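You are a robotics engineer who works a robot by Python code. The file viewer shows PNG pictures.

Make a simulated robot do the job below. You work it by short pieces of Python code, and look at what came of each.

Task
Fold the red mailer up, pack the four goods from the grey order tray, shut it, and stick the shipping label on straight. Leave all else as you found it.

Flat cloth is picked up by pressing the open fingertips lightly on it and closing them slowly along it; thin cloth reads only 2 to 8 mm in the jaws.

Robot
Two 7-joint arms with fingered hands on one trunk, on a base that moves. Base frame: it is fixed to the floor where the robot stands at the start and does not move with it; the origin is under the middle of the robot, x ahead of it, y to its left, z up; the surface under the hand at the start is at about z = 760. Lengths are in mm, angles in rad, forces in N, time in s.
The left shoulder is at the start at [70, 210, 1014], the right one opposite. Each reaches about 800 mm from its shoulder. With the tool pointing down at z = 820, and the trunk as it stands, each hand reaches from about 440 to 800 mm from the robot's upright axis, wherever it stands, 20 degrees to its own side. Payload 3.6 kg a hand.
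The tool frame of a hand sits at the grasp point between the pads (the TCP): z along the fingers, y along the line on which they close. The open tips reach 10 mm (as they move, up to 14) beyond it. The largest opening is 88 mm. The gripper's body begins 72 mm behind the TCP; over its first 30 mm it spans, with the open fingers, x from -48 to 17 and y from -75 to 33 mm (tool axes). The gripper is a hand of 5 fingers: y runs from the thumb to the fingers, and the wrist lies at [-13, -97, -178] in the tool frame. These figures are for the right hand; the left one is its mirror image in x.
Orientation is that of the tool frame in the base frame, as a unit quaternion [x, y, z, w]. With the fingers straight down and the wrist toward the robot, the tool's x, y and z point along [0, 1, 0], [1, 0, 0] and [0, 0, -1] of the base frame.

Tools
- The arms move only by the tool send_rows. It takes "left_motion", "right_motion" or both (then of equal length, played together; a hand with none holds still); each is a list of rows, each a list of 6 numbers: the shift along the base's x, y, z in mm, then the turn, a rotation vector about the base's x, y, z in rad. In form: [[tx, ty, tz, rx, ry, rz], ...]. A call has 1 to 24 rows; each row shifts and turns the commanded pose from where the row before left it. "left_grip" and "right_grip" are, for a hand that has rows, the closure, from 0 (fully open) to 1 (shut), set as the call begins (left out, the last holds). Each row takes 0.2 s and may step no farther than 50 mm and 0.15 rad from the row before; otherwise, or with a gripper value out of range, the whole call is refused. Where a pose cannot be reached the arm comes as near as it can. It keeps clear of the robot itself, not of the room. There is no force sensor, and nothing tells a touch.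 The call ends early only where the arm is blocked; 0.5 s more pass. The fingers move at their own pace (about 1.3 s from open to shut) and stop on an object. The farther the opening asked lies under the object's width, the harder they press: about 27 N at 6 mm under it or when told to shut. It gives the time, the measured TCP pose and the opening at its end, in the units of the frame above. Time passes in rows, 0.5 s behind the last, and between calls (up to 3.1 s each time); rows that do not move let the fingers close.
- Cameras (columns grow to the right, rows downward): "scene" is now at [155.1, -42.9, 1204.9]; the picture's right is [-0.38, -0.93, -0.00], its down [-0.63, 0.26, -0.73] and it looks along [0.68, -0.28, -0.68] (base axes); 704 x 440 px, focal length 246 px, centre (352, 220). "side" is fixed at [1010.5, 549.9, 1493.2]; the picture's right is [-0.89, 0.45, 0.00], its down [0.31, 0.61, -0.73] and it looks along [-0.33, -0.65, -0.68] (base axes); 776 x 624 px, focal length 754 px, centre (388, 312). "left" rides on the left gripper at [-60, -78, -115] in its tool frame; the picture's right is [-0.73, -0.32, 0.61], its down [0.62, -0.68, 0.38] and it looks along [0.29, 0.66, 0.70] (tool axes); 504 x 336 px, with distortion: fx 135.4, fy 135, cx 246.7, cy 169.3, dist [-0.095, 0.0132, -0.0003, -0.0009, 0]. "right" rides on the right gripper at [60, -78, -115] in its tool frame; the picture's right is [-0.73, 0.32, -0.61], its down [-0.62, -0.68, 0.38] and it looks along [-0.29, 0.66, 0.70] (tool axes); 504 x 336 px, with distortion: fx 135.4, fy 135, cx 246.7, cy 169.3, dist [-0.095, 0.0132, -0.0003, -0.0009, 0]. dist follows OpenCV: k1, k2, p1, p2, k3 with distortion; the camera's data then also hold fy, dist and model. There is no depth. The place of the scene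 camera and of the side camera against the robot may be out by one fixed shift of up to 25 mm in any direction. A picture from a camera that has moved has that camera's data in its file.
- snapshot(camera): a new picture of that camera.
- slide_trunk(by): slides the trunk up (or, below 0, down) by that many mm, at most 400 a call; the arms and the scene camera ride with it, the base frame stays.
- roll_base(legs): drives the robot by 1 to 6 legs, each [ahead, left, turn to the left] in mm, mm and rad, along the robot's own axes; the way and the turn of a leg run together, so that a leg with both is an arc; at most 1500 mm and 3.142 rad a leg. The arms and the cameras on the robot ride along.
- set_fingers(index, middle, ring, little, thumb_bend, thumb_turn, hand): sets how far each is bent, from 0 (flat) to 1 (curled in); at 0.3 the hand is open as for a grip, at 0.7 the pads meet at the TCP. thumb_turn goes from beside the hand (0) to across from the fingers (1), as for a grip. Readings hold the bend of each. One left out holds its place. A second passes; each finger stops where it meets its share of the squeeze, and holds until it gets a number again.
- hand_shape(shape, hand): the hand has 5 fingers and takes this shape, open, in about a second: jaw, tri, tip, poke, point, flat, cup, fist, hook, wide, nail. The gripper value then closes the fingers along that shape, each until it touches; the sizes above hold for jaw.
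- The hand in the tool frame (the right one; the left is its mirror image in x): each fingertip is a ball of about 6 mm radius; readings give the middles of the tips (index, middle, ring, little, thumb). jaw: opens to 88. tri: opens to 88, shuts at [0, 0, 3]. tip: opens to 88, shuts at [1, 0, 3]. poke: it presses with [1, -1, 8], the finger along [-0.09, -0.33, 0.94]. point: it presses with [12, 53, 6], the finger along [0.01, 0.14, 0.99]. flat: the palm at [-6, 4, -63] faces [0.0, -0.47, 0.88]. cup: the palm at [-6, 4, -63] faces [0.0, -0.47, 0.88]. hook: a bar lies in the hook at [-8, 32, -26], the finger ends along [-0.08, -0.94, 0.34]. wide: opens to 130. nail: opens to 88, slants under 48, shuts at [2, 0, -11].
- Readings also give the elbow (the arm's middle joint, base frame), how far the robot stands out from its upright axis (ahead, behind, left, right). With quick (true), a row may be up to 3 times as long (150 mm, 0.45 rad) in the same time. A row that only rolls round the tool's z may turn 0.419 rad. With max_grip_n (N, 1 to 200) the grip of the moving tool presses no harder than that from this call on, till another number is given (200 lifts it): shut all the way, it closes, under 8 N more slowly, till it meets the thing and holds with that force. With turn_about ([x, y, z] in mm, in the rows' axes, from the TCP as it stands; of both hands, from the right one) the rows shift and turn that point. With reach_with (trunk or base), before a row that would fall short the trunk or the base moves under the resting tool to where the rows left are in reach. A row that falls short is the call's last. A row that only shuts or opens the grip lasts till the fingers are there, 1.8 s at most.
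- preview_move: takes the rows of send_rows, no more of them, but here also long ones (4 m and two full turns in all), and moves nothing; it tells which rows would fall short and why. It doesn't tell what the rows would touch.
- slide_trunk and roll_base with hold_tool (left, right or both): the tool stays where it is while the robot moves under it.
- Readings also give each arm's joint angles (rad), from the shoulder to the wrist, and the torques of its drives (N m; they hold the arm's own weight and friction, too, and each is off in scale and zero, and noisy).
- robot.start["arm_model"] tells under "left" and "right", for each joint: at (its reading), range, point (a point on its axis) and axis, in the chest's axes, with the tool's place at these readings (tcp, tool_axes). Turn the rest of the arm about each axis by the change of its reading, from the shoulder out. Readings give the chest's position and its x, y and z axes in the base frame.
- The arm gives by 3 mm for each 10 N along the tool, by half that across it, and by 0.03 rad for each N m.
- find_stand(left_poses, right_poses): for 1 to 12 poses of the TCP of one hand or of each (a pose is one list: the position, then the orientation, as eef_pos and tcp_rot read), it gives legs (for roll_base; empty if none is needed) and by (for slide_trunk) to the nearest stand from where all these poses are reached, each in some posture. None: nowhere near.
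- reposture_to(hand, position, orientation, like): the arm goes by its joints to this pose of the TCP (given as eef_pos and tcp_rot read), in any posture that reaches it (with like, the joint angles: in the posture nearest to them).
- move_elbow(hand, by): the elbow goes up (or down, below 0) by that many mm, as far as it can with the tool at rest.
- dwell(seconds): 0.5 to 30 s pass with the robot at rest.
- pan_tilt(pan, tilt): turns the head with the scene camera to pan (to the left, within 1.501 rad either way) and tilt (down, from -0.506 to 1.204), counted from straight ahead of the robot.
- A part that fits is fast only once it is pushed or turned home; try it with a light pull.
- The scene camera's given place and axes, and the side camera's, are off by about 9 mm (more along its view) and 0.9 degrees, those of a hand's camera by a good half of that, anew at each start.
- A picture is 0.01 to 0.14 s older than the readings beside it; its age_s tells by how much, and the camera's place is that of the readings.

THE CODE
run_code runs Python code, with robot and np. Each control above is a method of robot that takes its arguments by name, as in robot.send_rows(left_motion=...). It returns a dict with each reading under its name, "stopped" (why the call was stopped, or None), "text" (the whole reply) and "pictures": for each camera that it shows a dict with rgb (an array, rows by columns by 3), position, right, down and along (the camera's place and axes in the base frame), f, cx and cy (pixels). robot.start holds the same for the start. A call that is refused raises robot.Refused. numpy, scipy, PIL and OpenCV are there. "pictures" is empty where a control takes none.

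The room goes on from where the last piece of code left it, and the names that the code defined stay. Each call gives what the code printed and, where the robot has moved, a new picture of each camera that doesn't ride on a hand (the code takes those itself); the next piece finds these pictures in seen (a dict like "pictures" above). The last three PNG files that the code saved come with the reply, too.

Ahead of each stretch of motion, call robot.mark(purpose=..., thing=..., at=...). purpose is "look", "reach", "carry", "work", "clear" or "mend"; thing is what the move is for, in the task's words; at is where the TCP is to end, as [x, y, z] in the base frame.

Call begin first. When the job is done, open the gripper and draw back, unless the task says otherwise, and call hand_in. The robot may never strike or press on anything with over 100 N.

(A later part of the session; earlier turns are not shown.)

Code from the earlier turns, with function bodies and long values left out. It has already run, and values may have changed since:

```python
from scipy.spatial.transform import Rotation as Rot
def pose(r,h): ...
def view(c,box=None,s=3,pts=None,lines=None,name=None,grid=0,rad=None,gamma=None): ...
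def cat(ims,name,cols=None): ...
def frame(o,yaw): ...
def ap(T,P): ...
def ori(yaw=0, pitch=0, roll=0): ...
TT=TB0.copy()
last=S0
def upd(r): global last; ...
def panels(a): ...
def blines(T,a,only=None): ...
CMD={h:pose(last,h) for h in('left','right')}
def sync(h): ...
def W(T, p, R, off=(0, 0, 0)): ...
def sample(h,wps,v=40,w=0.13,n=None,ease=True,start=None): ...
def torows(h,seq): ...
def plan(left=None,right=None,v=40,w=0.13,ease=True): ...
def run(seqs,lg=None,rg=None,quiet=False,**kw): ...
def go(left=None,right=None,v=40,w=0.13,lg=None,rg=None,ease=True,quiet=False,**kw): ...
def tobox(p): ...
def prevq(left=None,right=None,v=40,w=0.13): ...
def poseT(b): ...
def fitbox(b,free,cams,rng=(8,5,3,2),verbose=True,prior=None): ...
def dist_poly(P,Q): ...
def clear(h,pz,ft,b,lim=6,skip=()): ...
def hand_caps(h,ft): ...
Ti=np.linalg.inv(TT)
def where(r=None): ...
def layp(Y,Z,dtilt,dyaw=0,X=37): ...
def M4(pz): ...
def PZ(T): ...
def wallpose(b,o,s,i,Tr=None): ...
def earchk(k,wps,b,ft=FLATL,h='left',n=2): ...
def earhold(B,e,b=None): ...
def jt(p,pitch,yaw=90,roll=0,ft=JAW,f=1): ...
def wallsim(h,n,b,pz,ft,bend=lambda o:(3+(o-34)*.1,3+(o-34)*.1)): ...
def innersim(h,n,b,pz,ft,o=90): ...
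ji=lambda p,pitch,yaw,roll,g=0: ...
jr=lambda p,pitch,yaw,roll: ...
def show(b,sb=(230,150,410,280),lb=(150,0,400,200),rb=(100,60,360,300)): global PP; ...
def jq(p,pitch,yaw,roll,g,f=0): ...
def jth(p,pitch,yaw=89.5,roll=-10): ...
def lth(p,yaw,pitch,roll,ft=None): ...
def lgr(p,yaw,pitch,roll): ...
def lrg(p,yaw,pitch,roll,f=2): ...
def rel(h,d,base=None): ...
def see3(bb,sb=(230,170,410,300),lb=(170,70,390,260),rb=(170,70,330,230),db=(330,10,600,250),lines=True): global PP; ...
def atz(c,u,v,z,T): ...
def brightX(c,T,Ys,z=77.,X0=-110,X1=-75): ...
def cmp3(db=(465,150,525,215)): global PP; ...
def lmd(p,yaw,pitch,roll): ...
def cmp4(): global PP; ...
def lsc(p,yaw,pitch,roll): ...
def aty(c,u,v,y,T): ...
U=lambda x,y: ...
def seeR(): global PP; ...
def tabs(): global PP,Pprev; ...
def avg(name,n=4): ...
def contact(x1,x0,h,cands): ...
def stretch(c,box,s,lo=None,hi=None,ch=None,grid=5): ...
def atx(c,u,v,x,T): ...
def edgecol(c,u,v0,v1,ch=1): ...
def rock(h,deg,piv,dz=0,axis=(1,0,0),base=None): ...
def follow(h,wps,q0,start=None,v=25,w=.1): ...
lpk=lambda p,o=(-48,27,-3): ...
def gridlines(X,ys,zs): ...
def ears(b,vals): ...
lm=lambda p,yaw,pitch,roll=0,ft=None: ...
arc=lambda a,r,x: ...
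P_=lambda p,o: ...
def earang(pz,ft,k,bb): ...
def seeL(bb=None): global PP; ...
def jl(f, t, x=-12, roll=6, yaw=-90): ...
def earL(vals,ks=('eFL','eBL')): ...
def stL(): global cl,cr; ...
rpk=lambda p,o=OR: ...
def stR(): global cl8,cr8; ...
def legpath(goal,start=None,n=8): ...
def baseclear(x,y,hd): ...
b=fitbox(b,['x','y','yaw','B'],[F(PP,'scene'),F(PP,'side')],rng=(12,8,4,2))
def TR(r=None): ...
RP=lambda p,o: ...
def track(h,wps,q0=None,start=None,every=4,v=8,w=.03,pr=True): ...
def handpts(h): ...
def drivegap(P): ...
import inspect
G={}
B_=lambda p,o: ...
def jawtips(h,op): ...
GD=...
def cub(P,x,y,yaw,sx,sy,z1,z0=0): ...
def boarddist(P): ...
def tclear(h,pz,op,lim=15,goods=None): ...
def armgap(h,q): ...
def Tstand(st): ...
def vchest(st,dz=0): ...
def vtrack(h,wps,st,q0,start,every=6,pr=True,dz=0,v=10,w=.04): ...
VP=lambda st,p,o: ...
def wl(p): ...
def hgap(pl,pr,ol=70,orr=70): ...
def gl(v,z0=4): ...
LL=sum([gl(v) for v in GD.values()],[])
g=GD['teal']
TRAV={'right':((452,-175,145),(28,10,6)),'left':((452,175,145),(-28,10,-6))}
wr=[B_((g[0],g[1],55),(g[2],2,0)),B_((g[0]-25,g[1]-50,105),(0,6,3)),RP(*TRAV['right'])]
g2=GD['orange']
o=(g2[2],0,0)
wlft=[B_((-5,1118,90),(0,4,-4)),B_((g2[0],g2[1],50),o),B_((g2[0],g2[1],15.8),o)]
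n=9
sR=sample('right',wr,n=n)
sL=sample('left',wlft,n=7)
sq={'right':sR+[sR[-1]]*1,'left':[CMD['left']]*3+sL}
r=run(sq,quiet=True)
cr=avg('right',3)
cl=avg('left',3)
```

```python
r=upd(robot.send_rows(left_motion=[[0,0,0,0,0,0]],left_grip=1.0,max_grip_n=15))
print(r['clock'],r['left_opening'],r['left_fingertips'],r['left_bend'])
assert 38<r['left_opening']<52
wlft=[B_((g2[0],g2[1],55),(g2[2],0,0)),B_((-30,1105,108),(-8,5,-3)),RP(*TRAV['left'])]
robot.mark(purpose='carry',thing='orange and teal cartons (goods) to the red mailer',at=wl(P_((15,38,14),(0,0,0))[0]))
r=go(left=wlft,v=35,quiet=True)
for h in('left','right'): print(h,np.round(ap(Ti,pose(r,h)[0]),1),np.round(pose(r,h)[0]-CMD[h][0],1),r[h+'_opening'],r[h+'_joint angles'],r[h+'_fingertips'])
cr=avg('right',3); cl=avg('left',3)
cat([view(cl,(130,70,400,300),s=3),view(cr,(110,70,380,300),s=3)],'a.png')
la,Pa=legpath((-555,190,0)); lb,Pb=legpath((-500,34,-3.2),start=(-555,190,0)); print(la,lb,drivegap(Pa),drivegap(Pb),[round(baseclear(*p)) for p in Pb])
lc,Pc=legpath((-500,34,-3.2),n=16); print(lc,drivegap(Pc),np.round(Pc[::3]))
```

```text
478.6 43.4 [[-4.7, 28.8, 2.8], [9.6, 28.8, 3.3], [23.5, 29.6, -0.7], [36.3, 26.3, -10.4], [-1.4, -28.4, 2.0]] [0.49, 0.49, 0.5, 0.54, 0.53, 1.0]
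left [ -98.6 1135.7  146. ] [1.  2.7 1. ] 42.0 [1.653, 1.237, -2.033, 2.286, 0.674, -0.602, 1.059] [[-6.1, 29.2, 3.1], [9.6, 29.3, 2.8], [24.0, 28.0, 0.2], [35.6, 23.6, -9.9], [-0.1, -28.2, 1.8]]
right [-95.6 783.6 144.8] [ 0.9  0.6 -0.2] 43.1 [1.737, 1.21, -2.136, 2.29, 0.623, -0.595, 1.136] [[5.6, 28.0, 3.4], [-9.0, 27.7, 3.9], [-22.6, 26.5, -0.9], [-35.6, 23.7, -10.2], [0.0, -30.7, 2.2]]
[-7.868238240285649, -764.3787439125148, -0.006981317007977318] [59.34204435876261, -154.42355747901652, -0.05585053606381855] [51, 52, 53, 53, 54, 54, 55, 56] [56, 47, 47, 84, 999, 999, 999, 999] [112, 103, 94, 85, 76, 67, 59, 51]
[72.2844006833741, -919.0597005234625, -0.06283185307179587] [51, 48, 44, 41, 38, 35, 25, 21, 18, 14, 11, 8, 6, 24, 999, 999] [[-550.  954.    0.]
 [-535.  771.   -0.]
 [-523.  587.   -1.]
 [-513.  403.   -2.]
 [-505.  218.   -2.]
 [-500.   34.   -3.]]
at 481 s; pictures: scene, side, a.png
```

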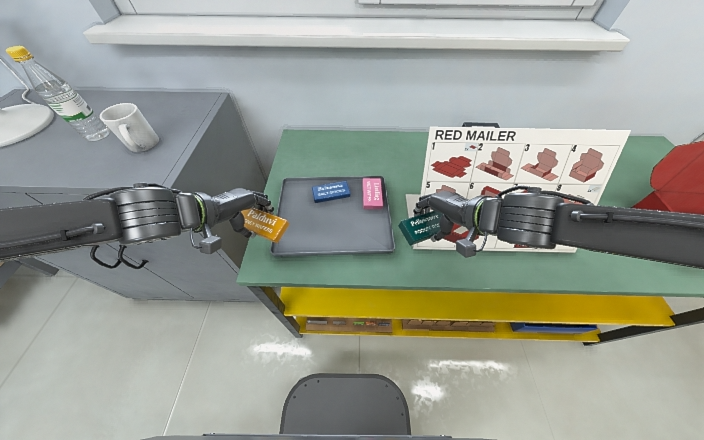

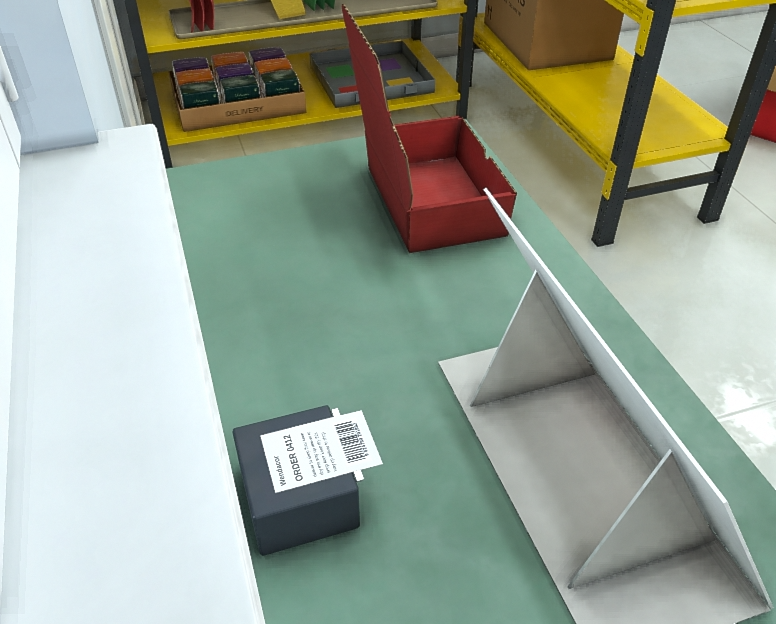

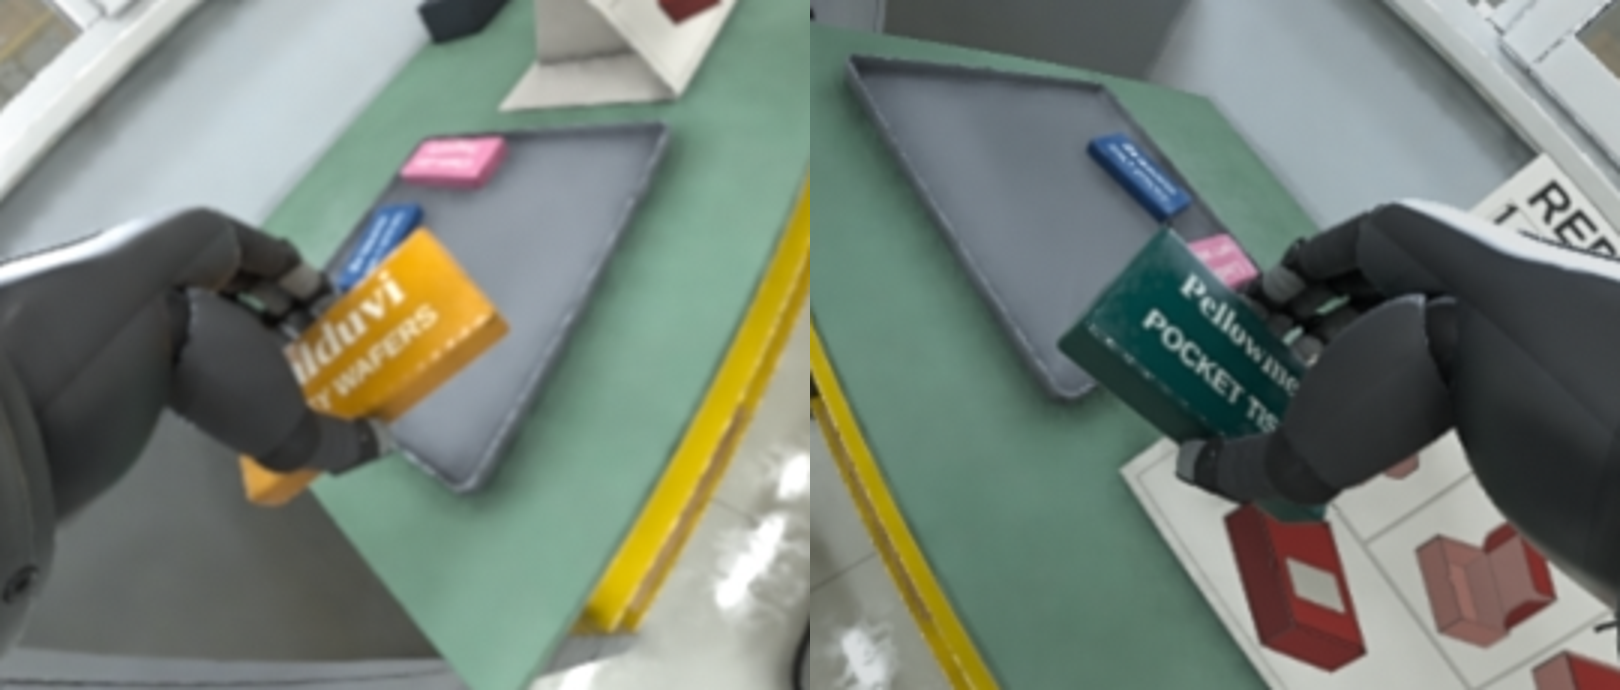

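```python
la,Pa=legpath((-555,160,0)); lb,Pb=legpath((-502,34,-3.2),start=(-555,160,0)); print(drivegap(Pa),drivegap(Pb))
upd(robot.roll_base(legs=[la,lb])); sync('left'); sync('right')
print(where(), last['chest position'], last['stopped'],last['left_opening'],last['right_opening'])
sc=avg('scene'); sd=avg('side'); cl=avg('left',3); cr=avg('right',3)
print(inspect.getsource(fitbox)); print(b)
cat([view(sc,(230,90,480,310),s=3.2,lines=blines(b)),view(sd,(320,0,540,270),s=2.6,lines=blines(b))],'a.png')
cat([view(cl,s=1.6,lines=blines(b)),view(cr,s=1.6,lines=blines(b))],'b.png')
```

```text
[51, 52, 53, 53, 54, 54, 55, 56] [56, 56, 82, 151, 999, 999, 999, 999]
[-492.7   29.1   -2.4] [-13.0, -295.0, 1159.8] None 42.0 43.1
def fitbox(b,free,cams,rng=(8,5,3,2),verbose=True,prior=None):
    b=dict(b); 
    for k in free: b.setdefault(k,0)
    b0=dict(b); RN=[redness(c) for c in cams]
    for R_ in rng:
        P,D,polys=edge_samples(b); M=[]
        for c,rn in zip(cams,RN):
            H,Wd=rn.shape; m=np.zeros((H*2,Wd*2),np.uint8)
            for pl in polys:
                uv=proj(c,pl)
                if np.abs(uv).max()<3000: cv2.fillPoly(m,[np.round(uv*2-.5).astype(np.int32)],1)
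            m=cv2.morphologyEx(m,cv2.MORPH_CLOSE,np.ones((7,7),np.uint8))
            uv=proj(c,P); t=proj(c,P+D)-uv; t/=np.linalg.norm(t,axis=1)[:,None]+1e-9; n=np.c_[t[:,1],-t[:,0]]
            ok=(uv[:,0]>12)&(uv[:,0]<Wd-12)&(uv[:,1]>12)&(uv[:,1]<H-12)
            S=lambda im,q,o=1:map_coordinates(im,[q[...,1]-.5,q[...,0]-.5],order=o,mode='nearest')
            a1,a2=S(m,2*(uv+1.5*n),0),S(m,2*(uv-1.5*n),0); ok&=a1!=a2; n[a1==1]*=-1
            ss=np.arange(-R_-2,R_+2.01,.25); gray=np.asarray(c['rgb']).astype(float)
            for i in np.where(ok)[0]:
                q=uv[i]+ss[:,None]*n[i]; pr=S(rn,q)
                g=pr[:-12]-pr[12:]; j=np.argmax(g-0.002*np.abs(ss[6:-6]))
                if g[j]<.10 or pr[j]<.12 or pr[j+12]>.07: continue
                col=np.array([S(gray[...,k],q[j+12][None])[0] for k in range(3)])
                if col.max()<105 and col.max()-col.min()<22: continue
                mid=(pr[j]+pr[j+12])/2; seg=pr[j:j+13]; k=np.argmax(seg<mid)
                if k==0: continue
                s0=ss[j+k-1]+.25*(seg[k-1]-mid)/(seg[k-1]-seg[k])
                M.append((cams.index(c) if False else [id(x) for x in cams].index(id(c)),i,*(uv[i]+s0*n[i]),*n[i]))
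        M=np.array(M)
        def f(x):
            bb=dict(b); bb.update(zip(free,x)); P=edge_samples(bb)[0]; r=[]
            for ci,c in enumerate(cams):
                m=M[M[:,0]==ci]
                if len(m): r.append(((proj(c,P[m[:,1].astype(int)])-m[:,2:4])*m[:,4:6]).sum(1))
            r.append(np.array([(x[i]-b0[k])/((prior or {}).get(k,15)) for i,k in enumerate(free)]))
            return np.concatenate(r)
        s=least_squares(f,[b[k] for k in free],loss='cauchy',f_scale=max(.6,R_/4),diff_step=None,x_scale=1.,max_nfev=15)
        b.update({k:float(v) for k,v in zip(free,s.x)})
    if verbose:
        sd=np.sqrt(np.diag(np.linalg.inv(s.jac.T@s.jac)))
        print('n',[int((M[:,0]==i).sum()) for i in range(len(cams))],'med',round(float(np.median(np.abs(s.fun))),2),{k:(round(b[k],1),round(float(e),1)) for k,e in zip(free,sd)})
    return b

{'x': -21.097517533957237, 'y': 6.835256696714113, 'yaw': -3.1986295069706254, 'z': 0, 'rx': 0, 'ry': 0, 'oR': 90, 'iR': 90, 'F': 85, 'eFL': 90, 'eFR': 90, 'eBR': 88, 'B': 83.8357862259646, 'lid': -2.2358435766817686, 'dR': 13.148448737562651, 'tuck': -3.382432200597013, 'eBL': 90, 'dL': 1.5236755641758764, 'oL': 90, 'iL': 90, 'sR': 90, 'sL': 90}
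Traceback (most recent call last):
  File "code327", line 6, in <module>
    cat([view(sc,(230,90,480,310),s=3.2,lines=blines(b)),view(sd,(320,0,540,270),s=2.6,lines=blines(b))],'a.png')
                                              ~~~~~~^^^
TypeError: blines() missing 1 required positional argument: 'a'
at 486 s; pictures: scene, side
```

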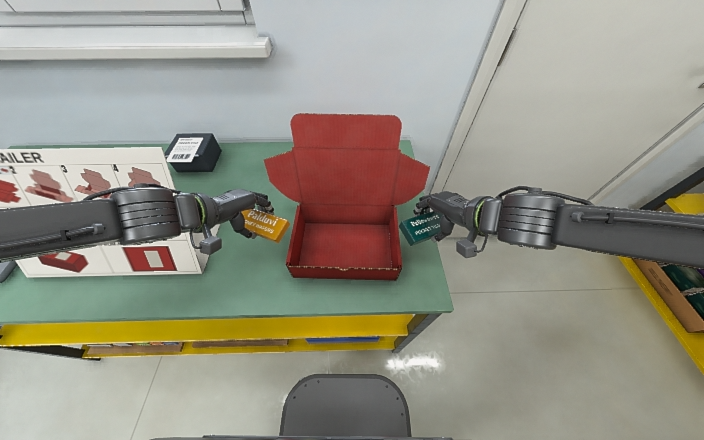

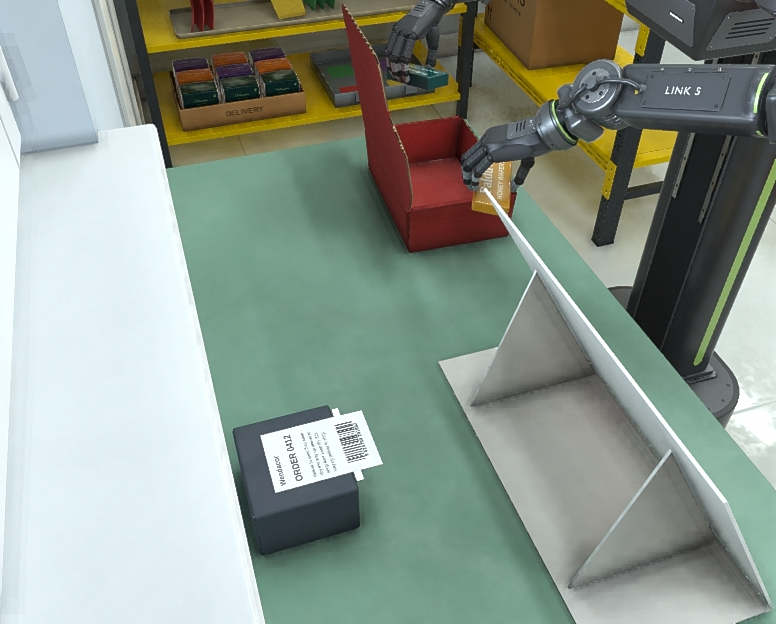

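```python
def BL(b): 
    T=poseT(b); return [ap(T,np.vstack([Q,Q[:1]])) for k,Q in panels(b).items() if not k.startswith('slot')]
cat([view(sc,(230,90,480,310),s=3.2,lines=BL(b)),view(sd,(320,0,540,270),s=2.6,lines=BL(b))],'a.png')
cat([view(cl,s=1.6,lines=BL(b)),view(cr,s=1.6,lines=BL(b))],'b.png')
```

```text
at 486 s; pictures: a.png, b.png
```

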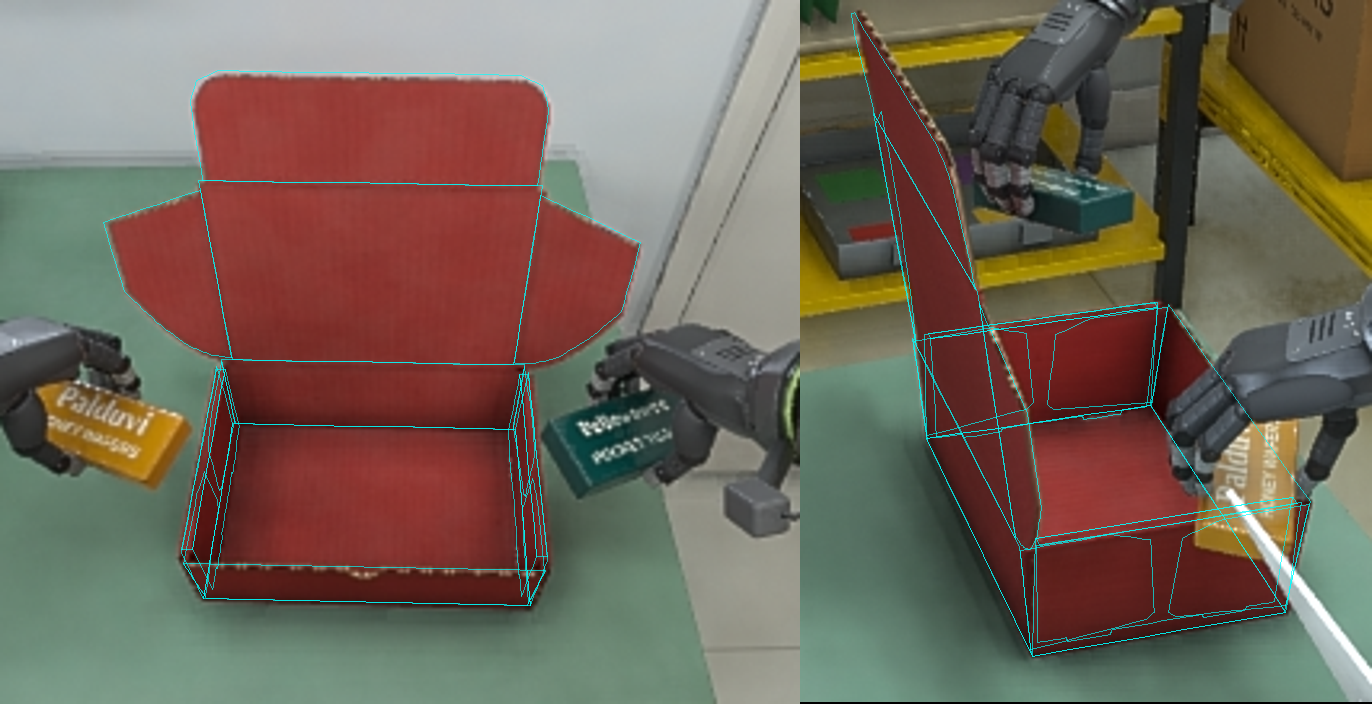

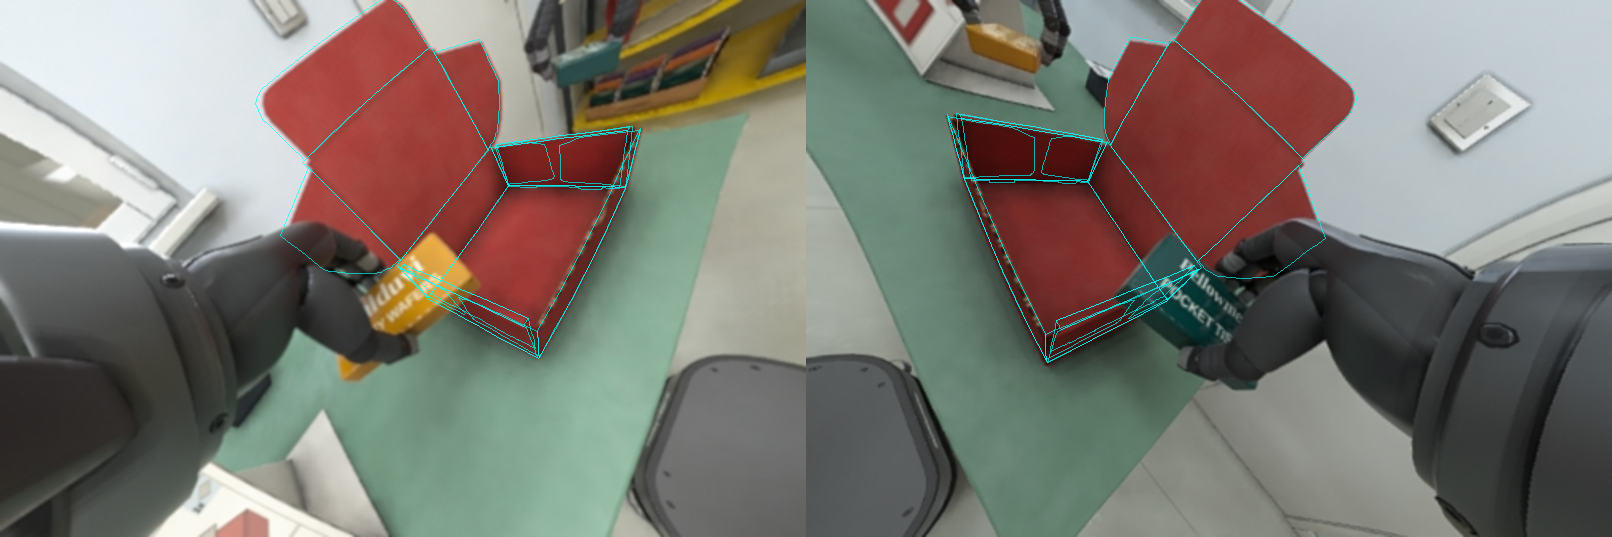

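```python
TB=poseT(b)
def cartonclear(pz,sx,sy,z0,z1,b,lim=15):
    g=np.array([[x,y,z] for x in np.linspace(-sx/2,sx/2,9) for y in(-sy/2,0,sy/2) for z in(z0,z1)]); Pb=ap(np.linalg.inv(poseT(b)),pz[0]+g@pz[1].T); out=[]
    for k,Q in panels(b).items():
        if k.startswith('slot') or k[0]=='e': continue
        if k in('iL','iR'): Q=Q[[0,1,10,11]]
        d=dist_poly(Pb,Q).min()-1.3
        if d<lim: out.append(f'{k} {d:.0f}')
    return ' '.join(out)
wR=[P_((0,-70,130),(72,5,2)),P_((15,-39,88),(90,2,0)),P_((18,-38,40),(90,2,0)),P_((18,-38,14.5),(90,2,0))]
wL=[P_((-3,70,130),(-72,4,-2)),P_((9,39,88),(-90,0,0)),P_((12,38,40),(-90,0,0)),P_((12,38,13.3),(-90,0,0))]
for h,w_,sx in(('right',wR,101),('left',wL,115)):
    print(h,track(h,w_,every=6)); print(prevq(**{h:w_}))
    for x in sample(h,w_,v=35,w=.14): print('  ',np.round(tobox(x[0])),clear(h,x,jawtips(h,48),b,lim=20),'/',cartonclear(x,sx,48,-7,14,b,22))
```

```text
0 [ 452. -170.  143.] ep  0 mg 0.24 [ 1.74  1.18 -2.14  2.27  0.64 -0.57  1.12]
6 [ 457. -147.  140.] ep  0 mg 0.31 [ 1.81  1.08 -2.21  2.2   0.79 -0.46  0.93]
12 [ 461. -123.  137.] ep  0 mg 0.23 [ 1.9   0.93 -2.34  2.12  0.98 -0.31  0.72]
18 [ 466. -100.  134.] ep  0 mg 0.00 [ 2.06  0.67 -2.57  2.02  1.34 -0.06  0.42]
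24 [470. -76. 130.] ep  0 mg 0.32 [ 1.83  0.74 -2.24  1.92  1.9  -0.32 -0.34]
30 [478. -58. 110.] ep  0 mg 0.48 [ 1.67  0.68 -2.08  1.78  2.02 -0.47 -0.64]
36 [487. -42.  86.] ep  0 mg 0.58 [ 1.55  0.59 -1.99  1.63  2.09 -0.6  -0.89]
42 [490. -41.  38.] ep  0 mg 0.58 [ 1.44  0.55 -1.98  1.52  2.1  -0.57 -0.98]
45 [490. -41.  15.] ep  0 mg 0.59 [ 1.38  0.52 -1.98  1.47  2.1  -0.55 -1.02]
right (array([ 1.38,  0.52, -1.98,  1.47,  2.1 , -0.55, -1.02]), np.float64(0.0), np.float64(0.0))
12 rows: every row is in reach
   [ -17. -163.  142.]  / 
   [ -13. -145.  140.]  / 
   [ -10. -126.  137.]  / 
   [  -7. -108.  135.]  / 
   [ -4. -90. 133.]  / 
   [ -0. -71. 130.]  / 
   [  6. -57. 113.]  / 
   [ 13. -44.  95.]  / 
   [ 16. -39.  66.]  / B 19
   [ 18. -38.  32.] dR:wristj 18 / base 16 B 13
   [ 18. -38.  14.] base:thumb 3 | B:palm 18 | lid:palm 18 | dR:wristj 15 | sR:wrist 20 | iR:wrist 20 | bench:thumb 5 / base -1 B 12
0 [452. 171. 145.] ep  0 mg 0.25 [ 1.66  1.22 -2.04  2.27  0.71 -0.58  1.02]
6 [456. 147. 142.] ep  0 mg 0.32 [ 1.73  1.11 -2.11  2.2   0.88 -0.49  0.8 ]
12 [460. 123. 138.] ep  0 mg 0.35 [ 1.82  0.98 -2.21  2.12  1.11 -0.38  0.55]
18 [465.  99. 135.] ep  0 mg 0.24 [ 1.9   0.82 -2.32  2.02  1.5  -0.27  0.15]
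24 [469.  75. 131.] ep  0 mg 0.38 [ 1.79  0.76 -2.18  1.92  1.84 -0.38 -0.31]
30 [475.  55. 113.] ep  0 mg 0.50 [ 1.67  0.68 -2.06  1.8   1.97 -0.51 -0.59]
36 [481.  38.  90.] ep  0 mg 0.58 [ 1.57  0.59 -1.99  1.65  2.04 -0.63 -0.83]
42 [484.  36.  45.] ep  0 mg 0.58 [ 1.46  0.54 -1.98  1.55  2.04 -0.6  -0.92]
46 [485.  35.  13.] ep  0 mg 0.59 [ 1.38  0.51 -1.98  1.48  2.04 -0.58 -0.98]
left (array([ 1.38,  0.51, -1.98,  1.48,  2.04, -0.58, -0.98]), np.float64(0.0), np.float64(0.24))
12 rows: every row is in reach
   [-22. 168. 145.]  / 
   [-19. 151. 142.]  / 
   [-15. 133. 140.]  / 
   [-12. 116. 137.]  / 
   [ -9.  99. 134.]  / 
   [ -5.  82. 132.]  / 
   [ -1.  66. 125.]  / 
   [  3.  54. 108.]  / 
   [ 8. 41. 91.]  / 
   [11. 38. 62.]  / B 17
   [12. 38. 29.] base:middle 18 | bench:middle 19 / base 14 B 12
   [12. 38. 13.] base:middle 1 | bench:middle 3 / base -1 B 11
at 486 s; pictures: scene, side
```

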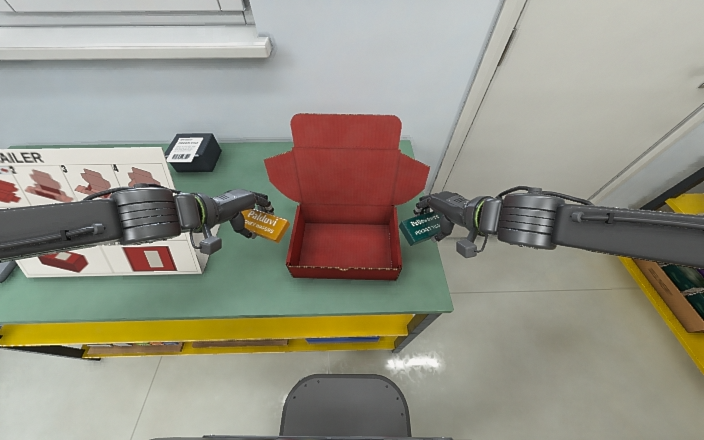

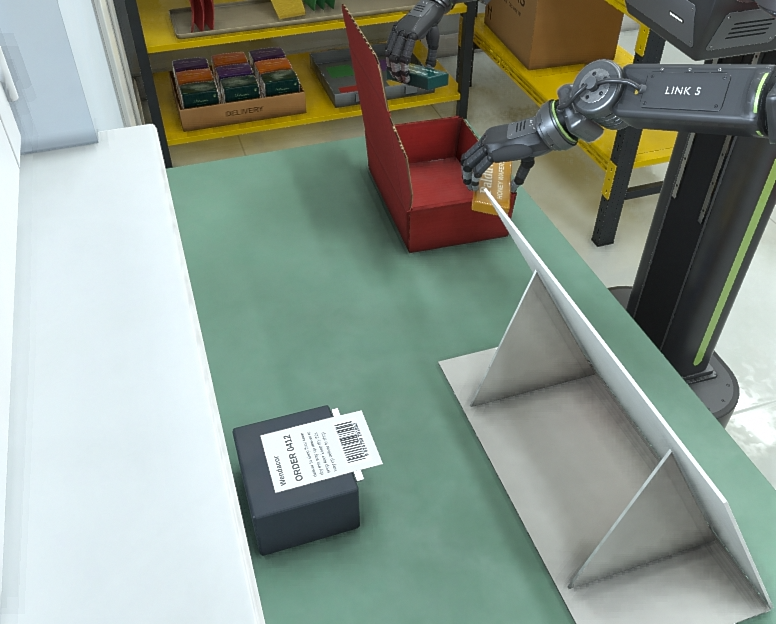

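```python
wR=[P_((-10,-125,135),(47,0,0)),P_((0,-72,126),(74,0,0)),P_((15,-40,88),(90,2,0)),P_((18,-38,52),(90,2,0))]
print(track('right',wR,pr=False))
S=sample('right',wR,v=35,w=.14,ease=False)+[P_((18,-38,z),(90,2,0)) for z in (28,18,14.5)]
robot.mark(purpose='carry',thing='teal carton (goods) into the red mailer',at=wl(S[-1][0]))
x0=last; r=run({'right':S})
cr=avg('right',3); sd=avg('side',2)
cat([view(cr,(110,70,380,300),s=3),view(sd,(340,60,540,270),s=3.3)],'a.png')
```

```text
(array([ 1.46,  0.56, -1.97,  1.55,  2.08, -0.58, -0.94]), np.float64(0.0), np.float64(0.19))
right tcp(box) [ 17.01 -37.62  16.99] err [-0.99  0.38  2.49] rot err [ 0.   -0.01 -0.  ] open 43.1 q [1.319, 0.56, -1.883, 1.492, 1.988, -0.593, -0.972] tau [11.23, 1.96, 4.07, 0.58, 0.13, 0.28, 0.11]
at 489 s; pictures: scene, side, a.png
```

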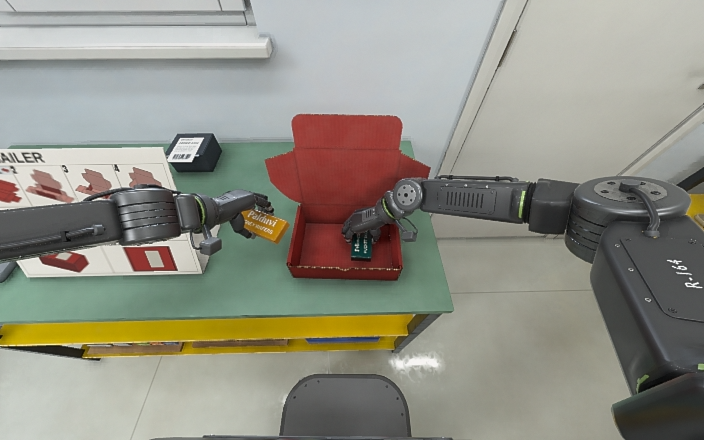

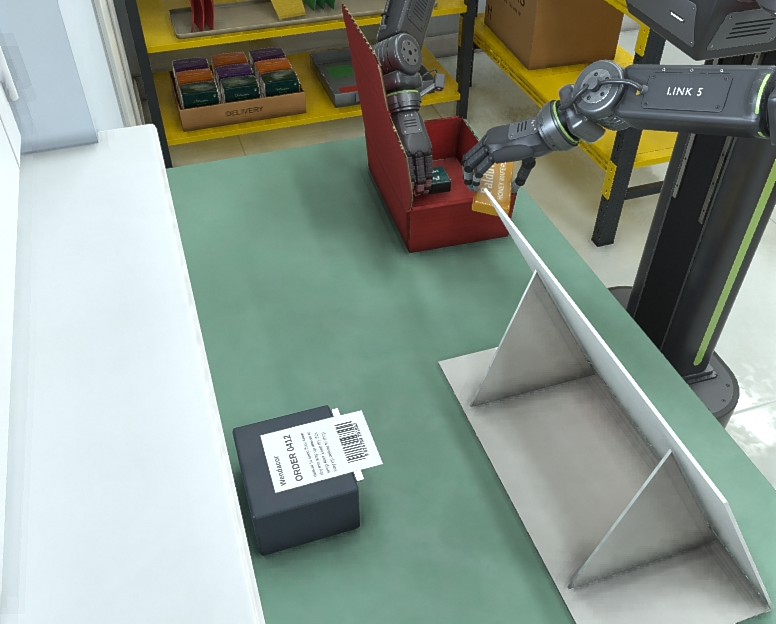

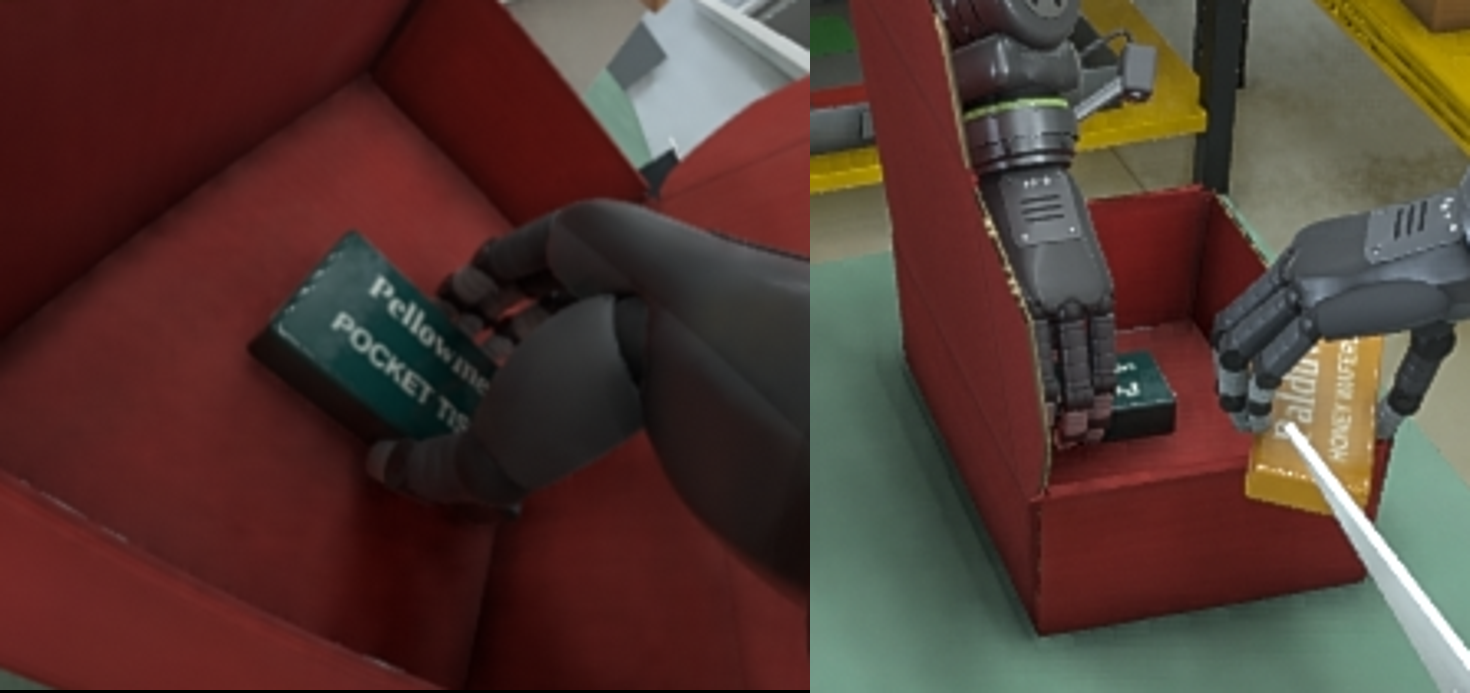

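```python
robot.mark(purpose='clear',thing='teal carton (goods): let go',at=wl(CMD['right'][0]))
r=upd(robot.send_rows(right_motion=[[0,0,0,0,0,0]],right_grip=.27)); print(r['right_opening'],r['clock'])
wR=[P_((15,-40,90),(90,2,0)),P_((0,-75,126),(74,0,0)),P_((-10,-125,137),(47,0,0)),RP(*TRAV['right'])]
wL=[P_((-12,125,136),(-47,0,0)),P_((-3,72,126),(-74,0,0)),P_((9,40,88),(-90,0,0)),P_((12,38,52),(-90,0,0))]
sR=sample('right',wR,v=35,w=.14); sL=[CMD['left']]*3+sample('left',wL,v=35,w=.14,ease=False)+[P_((12,38,z),(-90,0,0)) for z in (28,17.5,14)]
sR=sR+[sR[-1]]*(len(sL)-len(sR))
gp=[hgap(a,c,48,66) for a,c in zip(sL,sR)]; print(gp); assert min(gp)>35
robot.mark(purpose='carry',thing='orange carton (goods) into the red mailer',at=wl(sL[-1][0]))
r=run({'left':sL,'right':sR})
cl=avg('left',3); sd=avg('side',2)
cat([view(cl,(130,70,400,300),s=3),view(sd,(340,60,540,270),s=3.3)],'a.png')
```

```text
64.3 491.2
[160, 147, 144, 138, 131, 124, 121, 121, 125, 131, 136, 135, 144, 156, 162, 164]
left tcp(box) [13.4  36.51 15.29] err [ 1.4  -1.49  1.29] rot err [-0. -0. -0.] open 41.8 q [1.344, 0.529, -1.909, 1.492, 1.963, -0.611, -0.942] tau [13.89, 0.06, 5.94, 0.84, 0.24, 0.08, -0.04]
right tcp(box) [ -18.61 -173.45  146.99] err [-0.79 -0.64  2.  ] rot err [-0.01  0.    0.01] open 63.5 q [1.621, 1.237, -1.995, 2.292, 0.681, -0.623, 1.042] tau [7.55, 1.2, 4.94, 0.74, -0.35, 0.4, 0.14]
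at 495 s; pictures: scene, side, a.png
```

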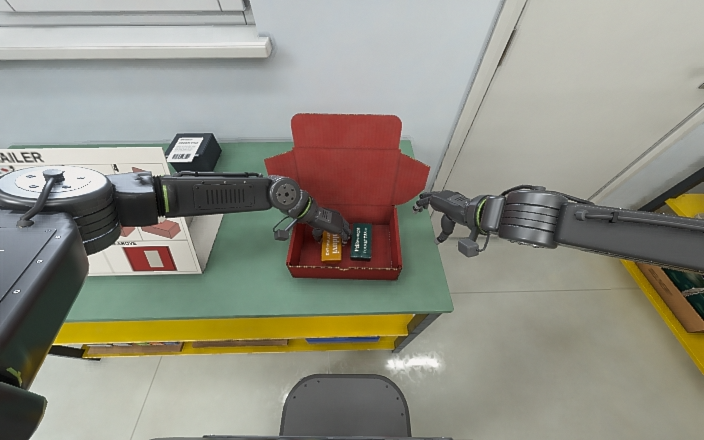

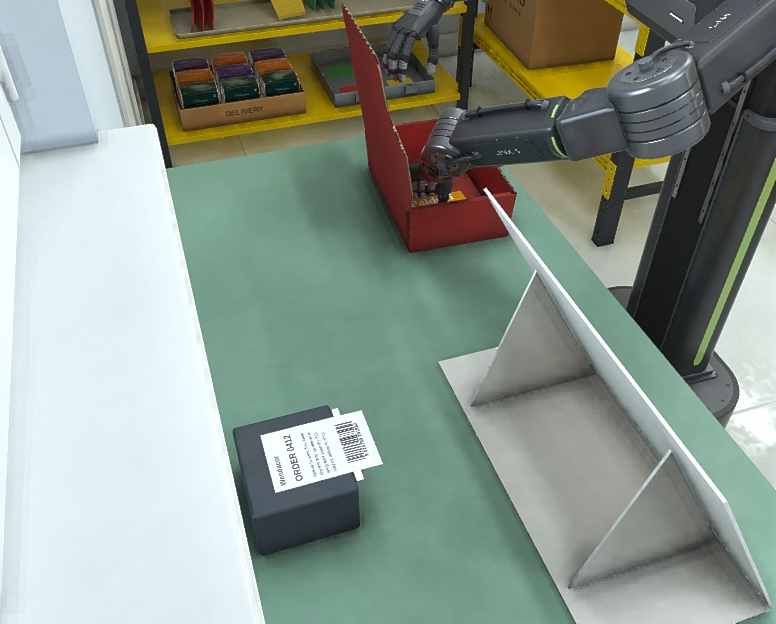

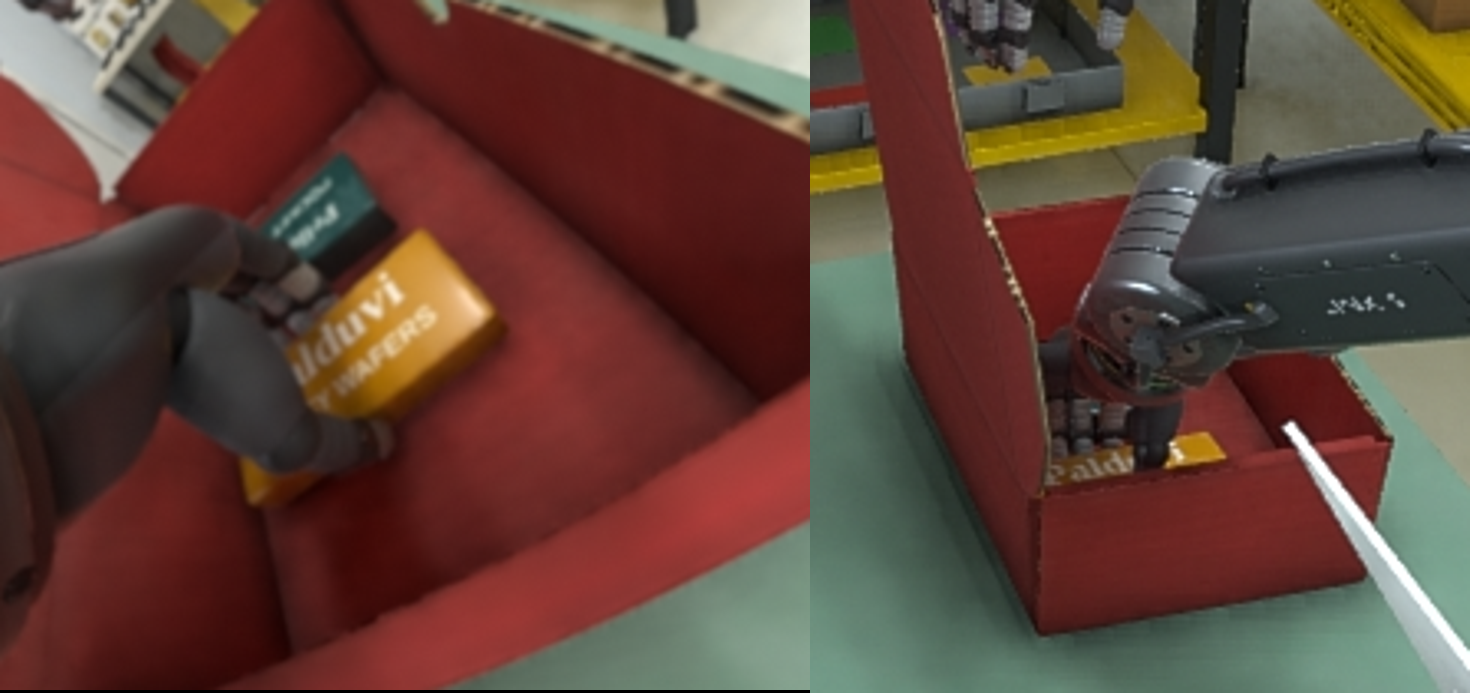

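```python
gB=GD['blue']; gP=GD['pink']
for st in [(-550,960,0),(-530,980,0),(-510,1000,0),(-490,1020,0),(-510,960,0),(-520,1000,-8),(-500,1040,-10)]:
    o=[]
    for h,wps,s0 in [('right',[B_((gB[0],gB[1],70),(gB[2],0,0)),B_((gB[0],gB[1],15.5),(gB[2],0,0))],VP(st,*TRAV['right'])),('left',[B_((gP[0],gP[1],70),(-90,0,0)),B_((gP[0],gP[1],16),(-90,0,0))],VP(st,(452,150,145),(-62,0,0)))]:
        q0=last['right_joint angles'] if h=='right' else [1.79,0.9,-2.1,2.1,1.4,-0.4,0.15]
        q,ep,mg,m6=vtrack(h,wps,st,q0,s0,pr=False,v=20,w=.08); o.append(f'{h} {np.round(q,2)} ep{ep} mg{mg} m6 {m6}')
    print(st,*o,sep='\n   ')
```

```text
(-550, 960, 0)
   right [ 1.29 -0.07 -1.89  0.69  1.07 -0.68  0.91] ep0.0 mg0.28 m6 0.65
   left [ 1.22 -0.09 -1.61  0.42  2.14 -0.98 -1.34] ep66.3 mg0.09 m6 0.5
(-530, 980, 0)
   right [ 1.33  0.07 -1.91  0.95  0.94 -0.72  1.1 ] ep0.0 mg0.28 m6 0.65
   left [ 1.2  -0.17 -1.6   0.33  2.11 -0.99 -1.34] ep53.9 mg0.0 m6 0.5
(-510, 1000, 0)
   right [ 1.34  0.18 -1.92  1.15  0.84 -0.76  1.21] ep0.0 mg0.28 m6 0.66
   left [ 1.2  -0.2  -1.61  0.36  2.09 -0.96 -1.3 ] ep43.6 mg0.02 m6 0.49
(-490, 1020, 0)
   right [ 1.35  0.28 -1.92  1.31  0.76 -0.8   1.29] ep0.0 mg0.28 m6 0.66
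   left [ 1.18 -0.4  -1.56  0.03  2.1  -1.03 -1.42] ep33.7 mg0.0 m6 0.48
(-510, 960, 0)
   right [ 1.32  0.06 -1.9   1.03  0.86 -0.78  1.19] ep0.0 mg0.27 m6 0.66
   left [ 1.2  -0.3  -1.59  0.03  2.18 -1.09 -1.51] ep28.1 mg0.0 m6 0.5
(-520, 1000, -8)
   right [ 1.3  -0.09 -1.91  0.83  1.02 -0.68  0.95] ep0.0 mg0.27 m6 0.65
   left [ 1.21 -0.19 -1.6   0.09  2.2  -1.04 -1.44] ep20.0 mg0.05 m6 0.5
(-500, 1040, -10)
   right [ 1.33  0.03 -1.93  1.03  0.93 -0.69  1.04] ep0.0 mg0.27 m6 0.65
   left [ 1.23 -0.07 -1.68  0.41  2.16 -0.88 -1.21] ep12.2 mg0.16 m6 0.49
at 495 s; pictures: none, as the robot has not moved
```

```python
TRAV['left']=((452,160,145),(-55,0,0))
for st in [(-495,1010,-15),(-495,1040,-15),(-500,1020,-20),(-495,990,-12)]:
  for rl in(0,8):
    o=[]
    Rp=ori(-90,0,0); Rp=Rot.from_euler('y',-rl,degrees=True).as_matrix()@Rp
    for h,wps,s0 in [('right',[B_((gB[0],gB[1],70),(gB[2],0,0)),B_((gB[0],gB[1],15.5),(gB[2],0,0))],VP(st,*TRAV['right'])),('left',[W(TT,(gP[0],gP[1],70),Rp),W(TT,(gP[0],gP[1],16),Rp)],VP(st,*TRAV['left']))]:
        q0=last['right_joint angles'] if h=='right' else [1.79,0.9,-2.1,2.1,1.4,-0.4,0.15]
        q,ep,mg,m6=vtrack(h,wps,st,q0,s0,pr=False,v=20,w=.08); o.append(f'{h} {np.round(q,2)} ep{ep} mg{mg} m6 {m6}')
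    print(st,rl,round(baseclear(*st)),*o,sep='  ')
print(np.round(Rp,2),np.round(ori(-90,0,8),2))
```

```text
(-495, 1010, -15)  0  28  right [ 1.28 -0.19 -1.91  0.83  1.   -0.69  0.92] ep0.0 mg0.21 m6 0.65  left [ 1.27  0.23 -1.75  0.79  2.14 -0.77 -1.08] ep0.0 mg0.39 m6 0.49
(-495, 1010, -15)  8  28  right [ 1.28 -0.19 -1.91  0.83  1.   -0.69  0.92] ep0.0 mg0.21 m6 0.65  left [ 1.3   0.31 -1.82  0.99  1.98 -0.58 -0.94] ep0.0 mg0.39 m6 0.46
(-495, 1040, -15)  0  28  right [ 1.31 -0.1  -1.93  0.92  1.   -0.67  0.94] ep0.0 mg0.26 m6 0.65  left [ 1.25  0.11 -1.72  0.63  2.13 -0.81 -1.1 ] ep0.0 mg0.39 m6 0.49
(-495, 1040, -15)  8  28  right [ 1.31 -0.1  -1.93  0.92  1.   -0.67  0.94] ep0.0 mg0.26 m6 0.65  left [ 1.29  0.21 -1.8   0.88  1.98 -0.61 -0.94] ep0.0 mg0.39 m6 0.46
(-500, 1020, -20)  0  28  right [ 1.24 -0.35 -1.89  0.59  1.14 -0.64  0.68] ep0.0 mg0.05 m6 0.64  left [ 1.28  0.36 -1.78  0.89  2.14 -0.72 -1.02] ep0.0 mg0.39 m6 0.49
(-500, 1020, -20)  8  28  right [ 1.24 -0.35 -1.89  0.59  1.14 -0.64  0.68] ep0.0 mg0.05 m6 0.64  left [ 1.32  0.42 -1.86  1.07  1.97 -0.54 -0.88] ep0.0 mg0.39 m6 0.46
(-495, 990, -12)  0  32  right [ 1.29 -0.16 -1.9   0.87  0.95 -0.72  1.  ] ep0.0 mg0.24 m6 0.66  left [ 1.26  0.19 -1.74  0.74  2.15 -0.81 -1.13] ep0.0 mg0.39 m6 0.49
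(-495, 990, -12)  8  32  right [ 1.29 -0.16 -1.9   0.87  0.95 -0.72  1.  ] ep0.0 mg0.24 m6 0.66  left [ 1.29  0.28 -1.8   0.96  2.   -0.61 -1.  ] ep0.0 mg0.39 m6 0.46
[[ 0.99  0.    0.14]
 [ 0.   -1.    0.  ]
 [ 0.14  0.   -0.99]] [[ 0.99  0.    0.14]
 [ 0.   -1.    0.  ]
 [ 0.14  0.   -0.99]]
at 495 s; pictures: none, as the robot has not moved
```

```python
robot.mark(purpose='clear',thing='orange carton (goods): let go',at=wl(RP(*TRAV['left'])[0]))
r=upd(robot.send_rows(left_motion=[[0,0,0,0,0,0]],left_grip=.30)); print(r['left_opening'],r['clock'])
wL=[P_((10,38,90),(-90,0,0)),P_((-3,75,128),(-78,0,0)),RP(*TRAV['left'])]
r=go(left=wL,v=38,w=.14)
st2=(-497,1025,-13)
la,Pa=legpath((-558,170,0)); lb,Pb=legpath((-552,860,0),start=(-558,170,0)); lc,Pc=legpath(st2,start=(-552,860,0))
print(drivegap(Pa),drivegap(Pb),drivegap(Pc),[round(baseclear(*p)) for p in Pc])
sc=avg('scene'); view(sc,(260,170,440,300),s=6,name='a.png')
```

```text
62.7 497.1
left tcp(box) [-21.45 161.52 143.19] err [ 0.92 -0.63 -1.8 ] rot err [ 0. -0.  0.] open 62.2 q [1.826, 1.058, -2.145, 2.117, 1.395, -0.564, 0.143] tau [11.08, -2.63, 6.64, 0.63, 0.03, 0.32, -0.01]
[999, 999, 999, 999, 999, 124, 95, 79] [79, 47, 46, 45, 45, 48, 47, 46] [46, 47, 47, 47, 47, 46, 46, 45] [109, 100, 90, 80, 69, 57, 45, 32]
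at 499 s; pictures: scene, side, a.png
```

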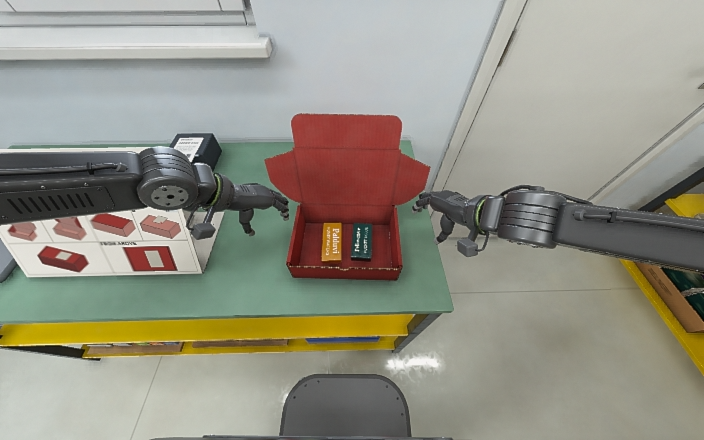

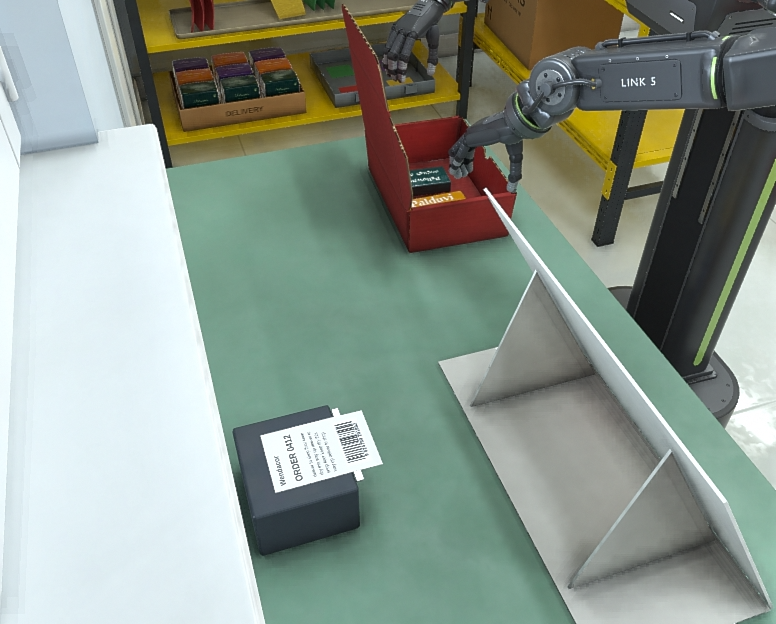

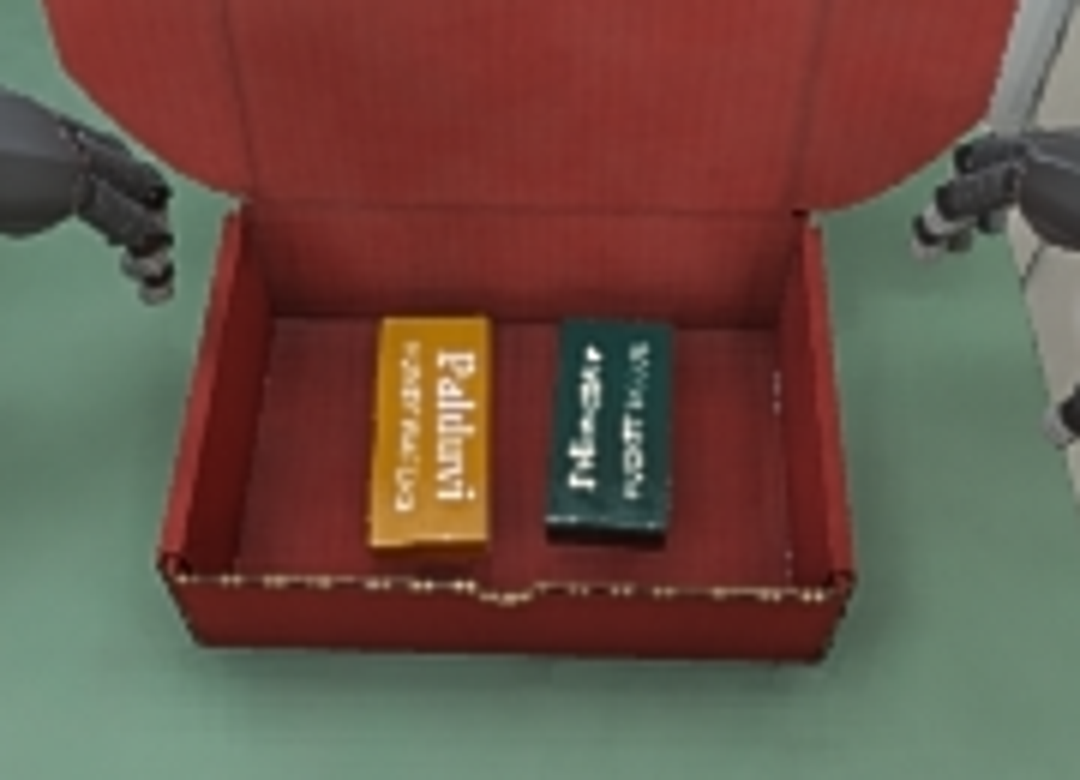

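```python
robot.mark(purpose='reach',thing='blue and pink cartons (goods) in the grey order tray',at=wl(B_((gB[0],gB[1],16),(0,0,0))[0]))
upd(robot.roll_base(legs=[la,lb])); print(where())
lc,Pc=legpath(st2); sync('left'); sync('right'); print(drivegap(Pc),[round(baseclear(*p)) for p in Pc]); assert min(drivegap(Pc))>20
upd(robot.roll_base(legs=[lc])); sync('left'); sync('right'); print(where(),last['chest position'])
sc=avg('scene',6); cl=avg('left',6); cr=avg('right',6)
LL=sum([gl(GD[k]) for k in('blue','pink')],[])+[ap(TT,np.vstack([G['tray'],G['tray'][:1]]))]
view(sc,(250,140,400,270),s=7,lines=LL,name='a.png',grid=10); cat([view(cl,s=1.6,lines=LL),view(cr,s=1.6,lines=LL)],'b.png')
```

```text
[-547.7  854.4   -0.4]
[45, 46, 47, 47, 47, 47, 47, 46] [104, 96, 87, 77, 67, 56, 44, 32]
[-496.3 1026.6  -12.8] [132.3, 694.3, 1160.1]
at 506 s; pictures: scene, side, a.png, b.png
```

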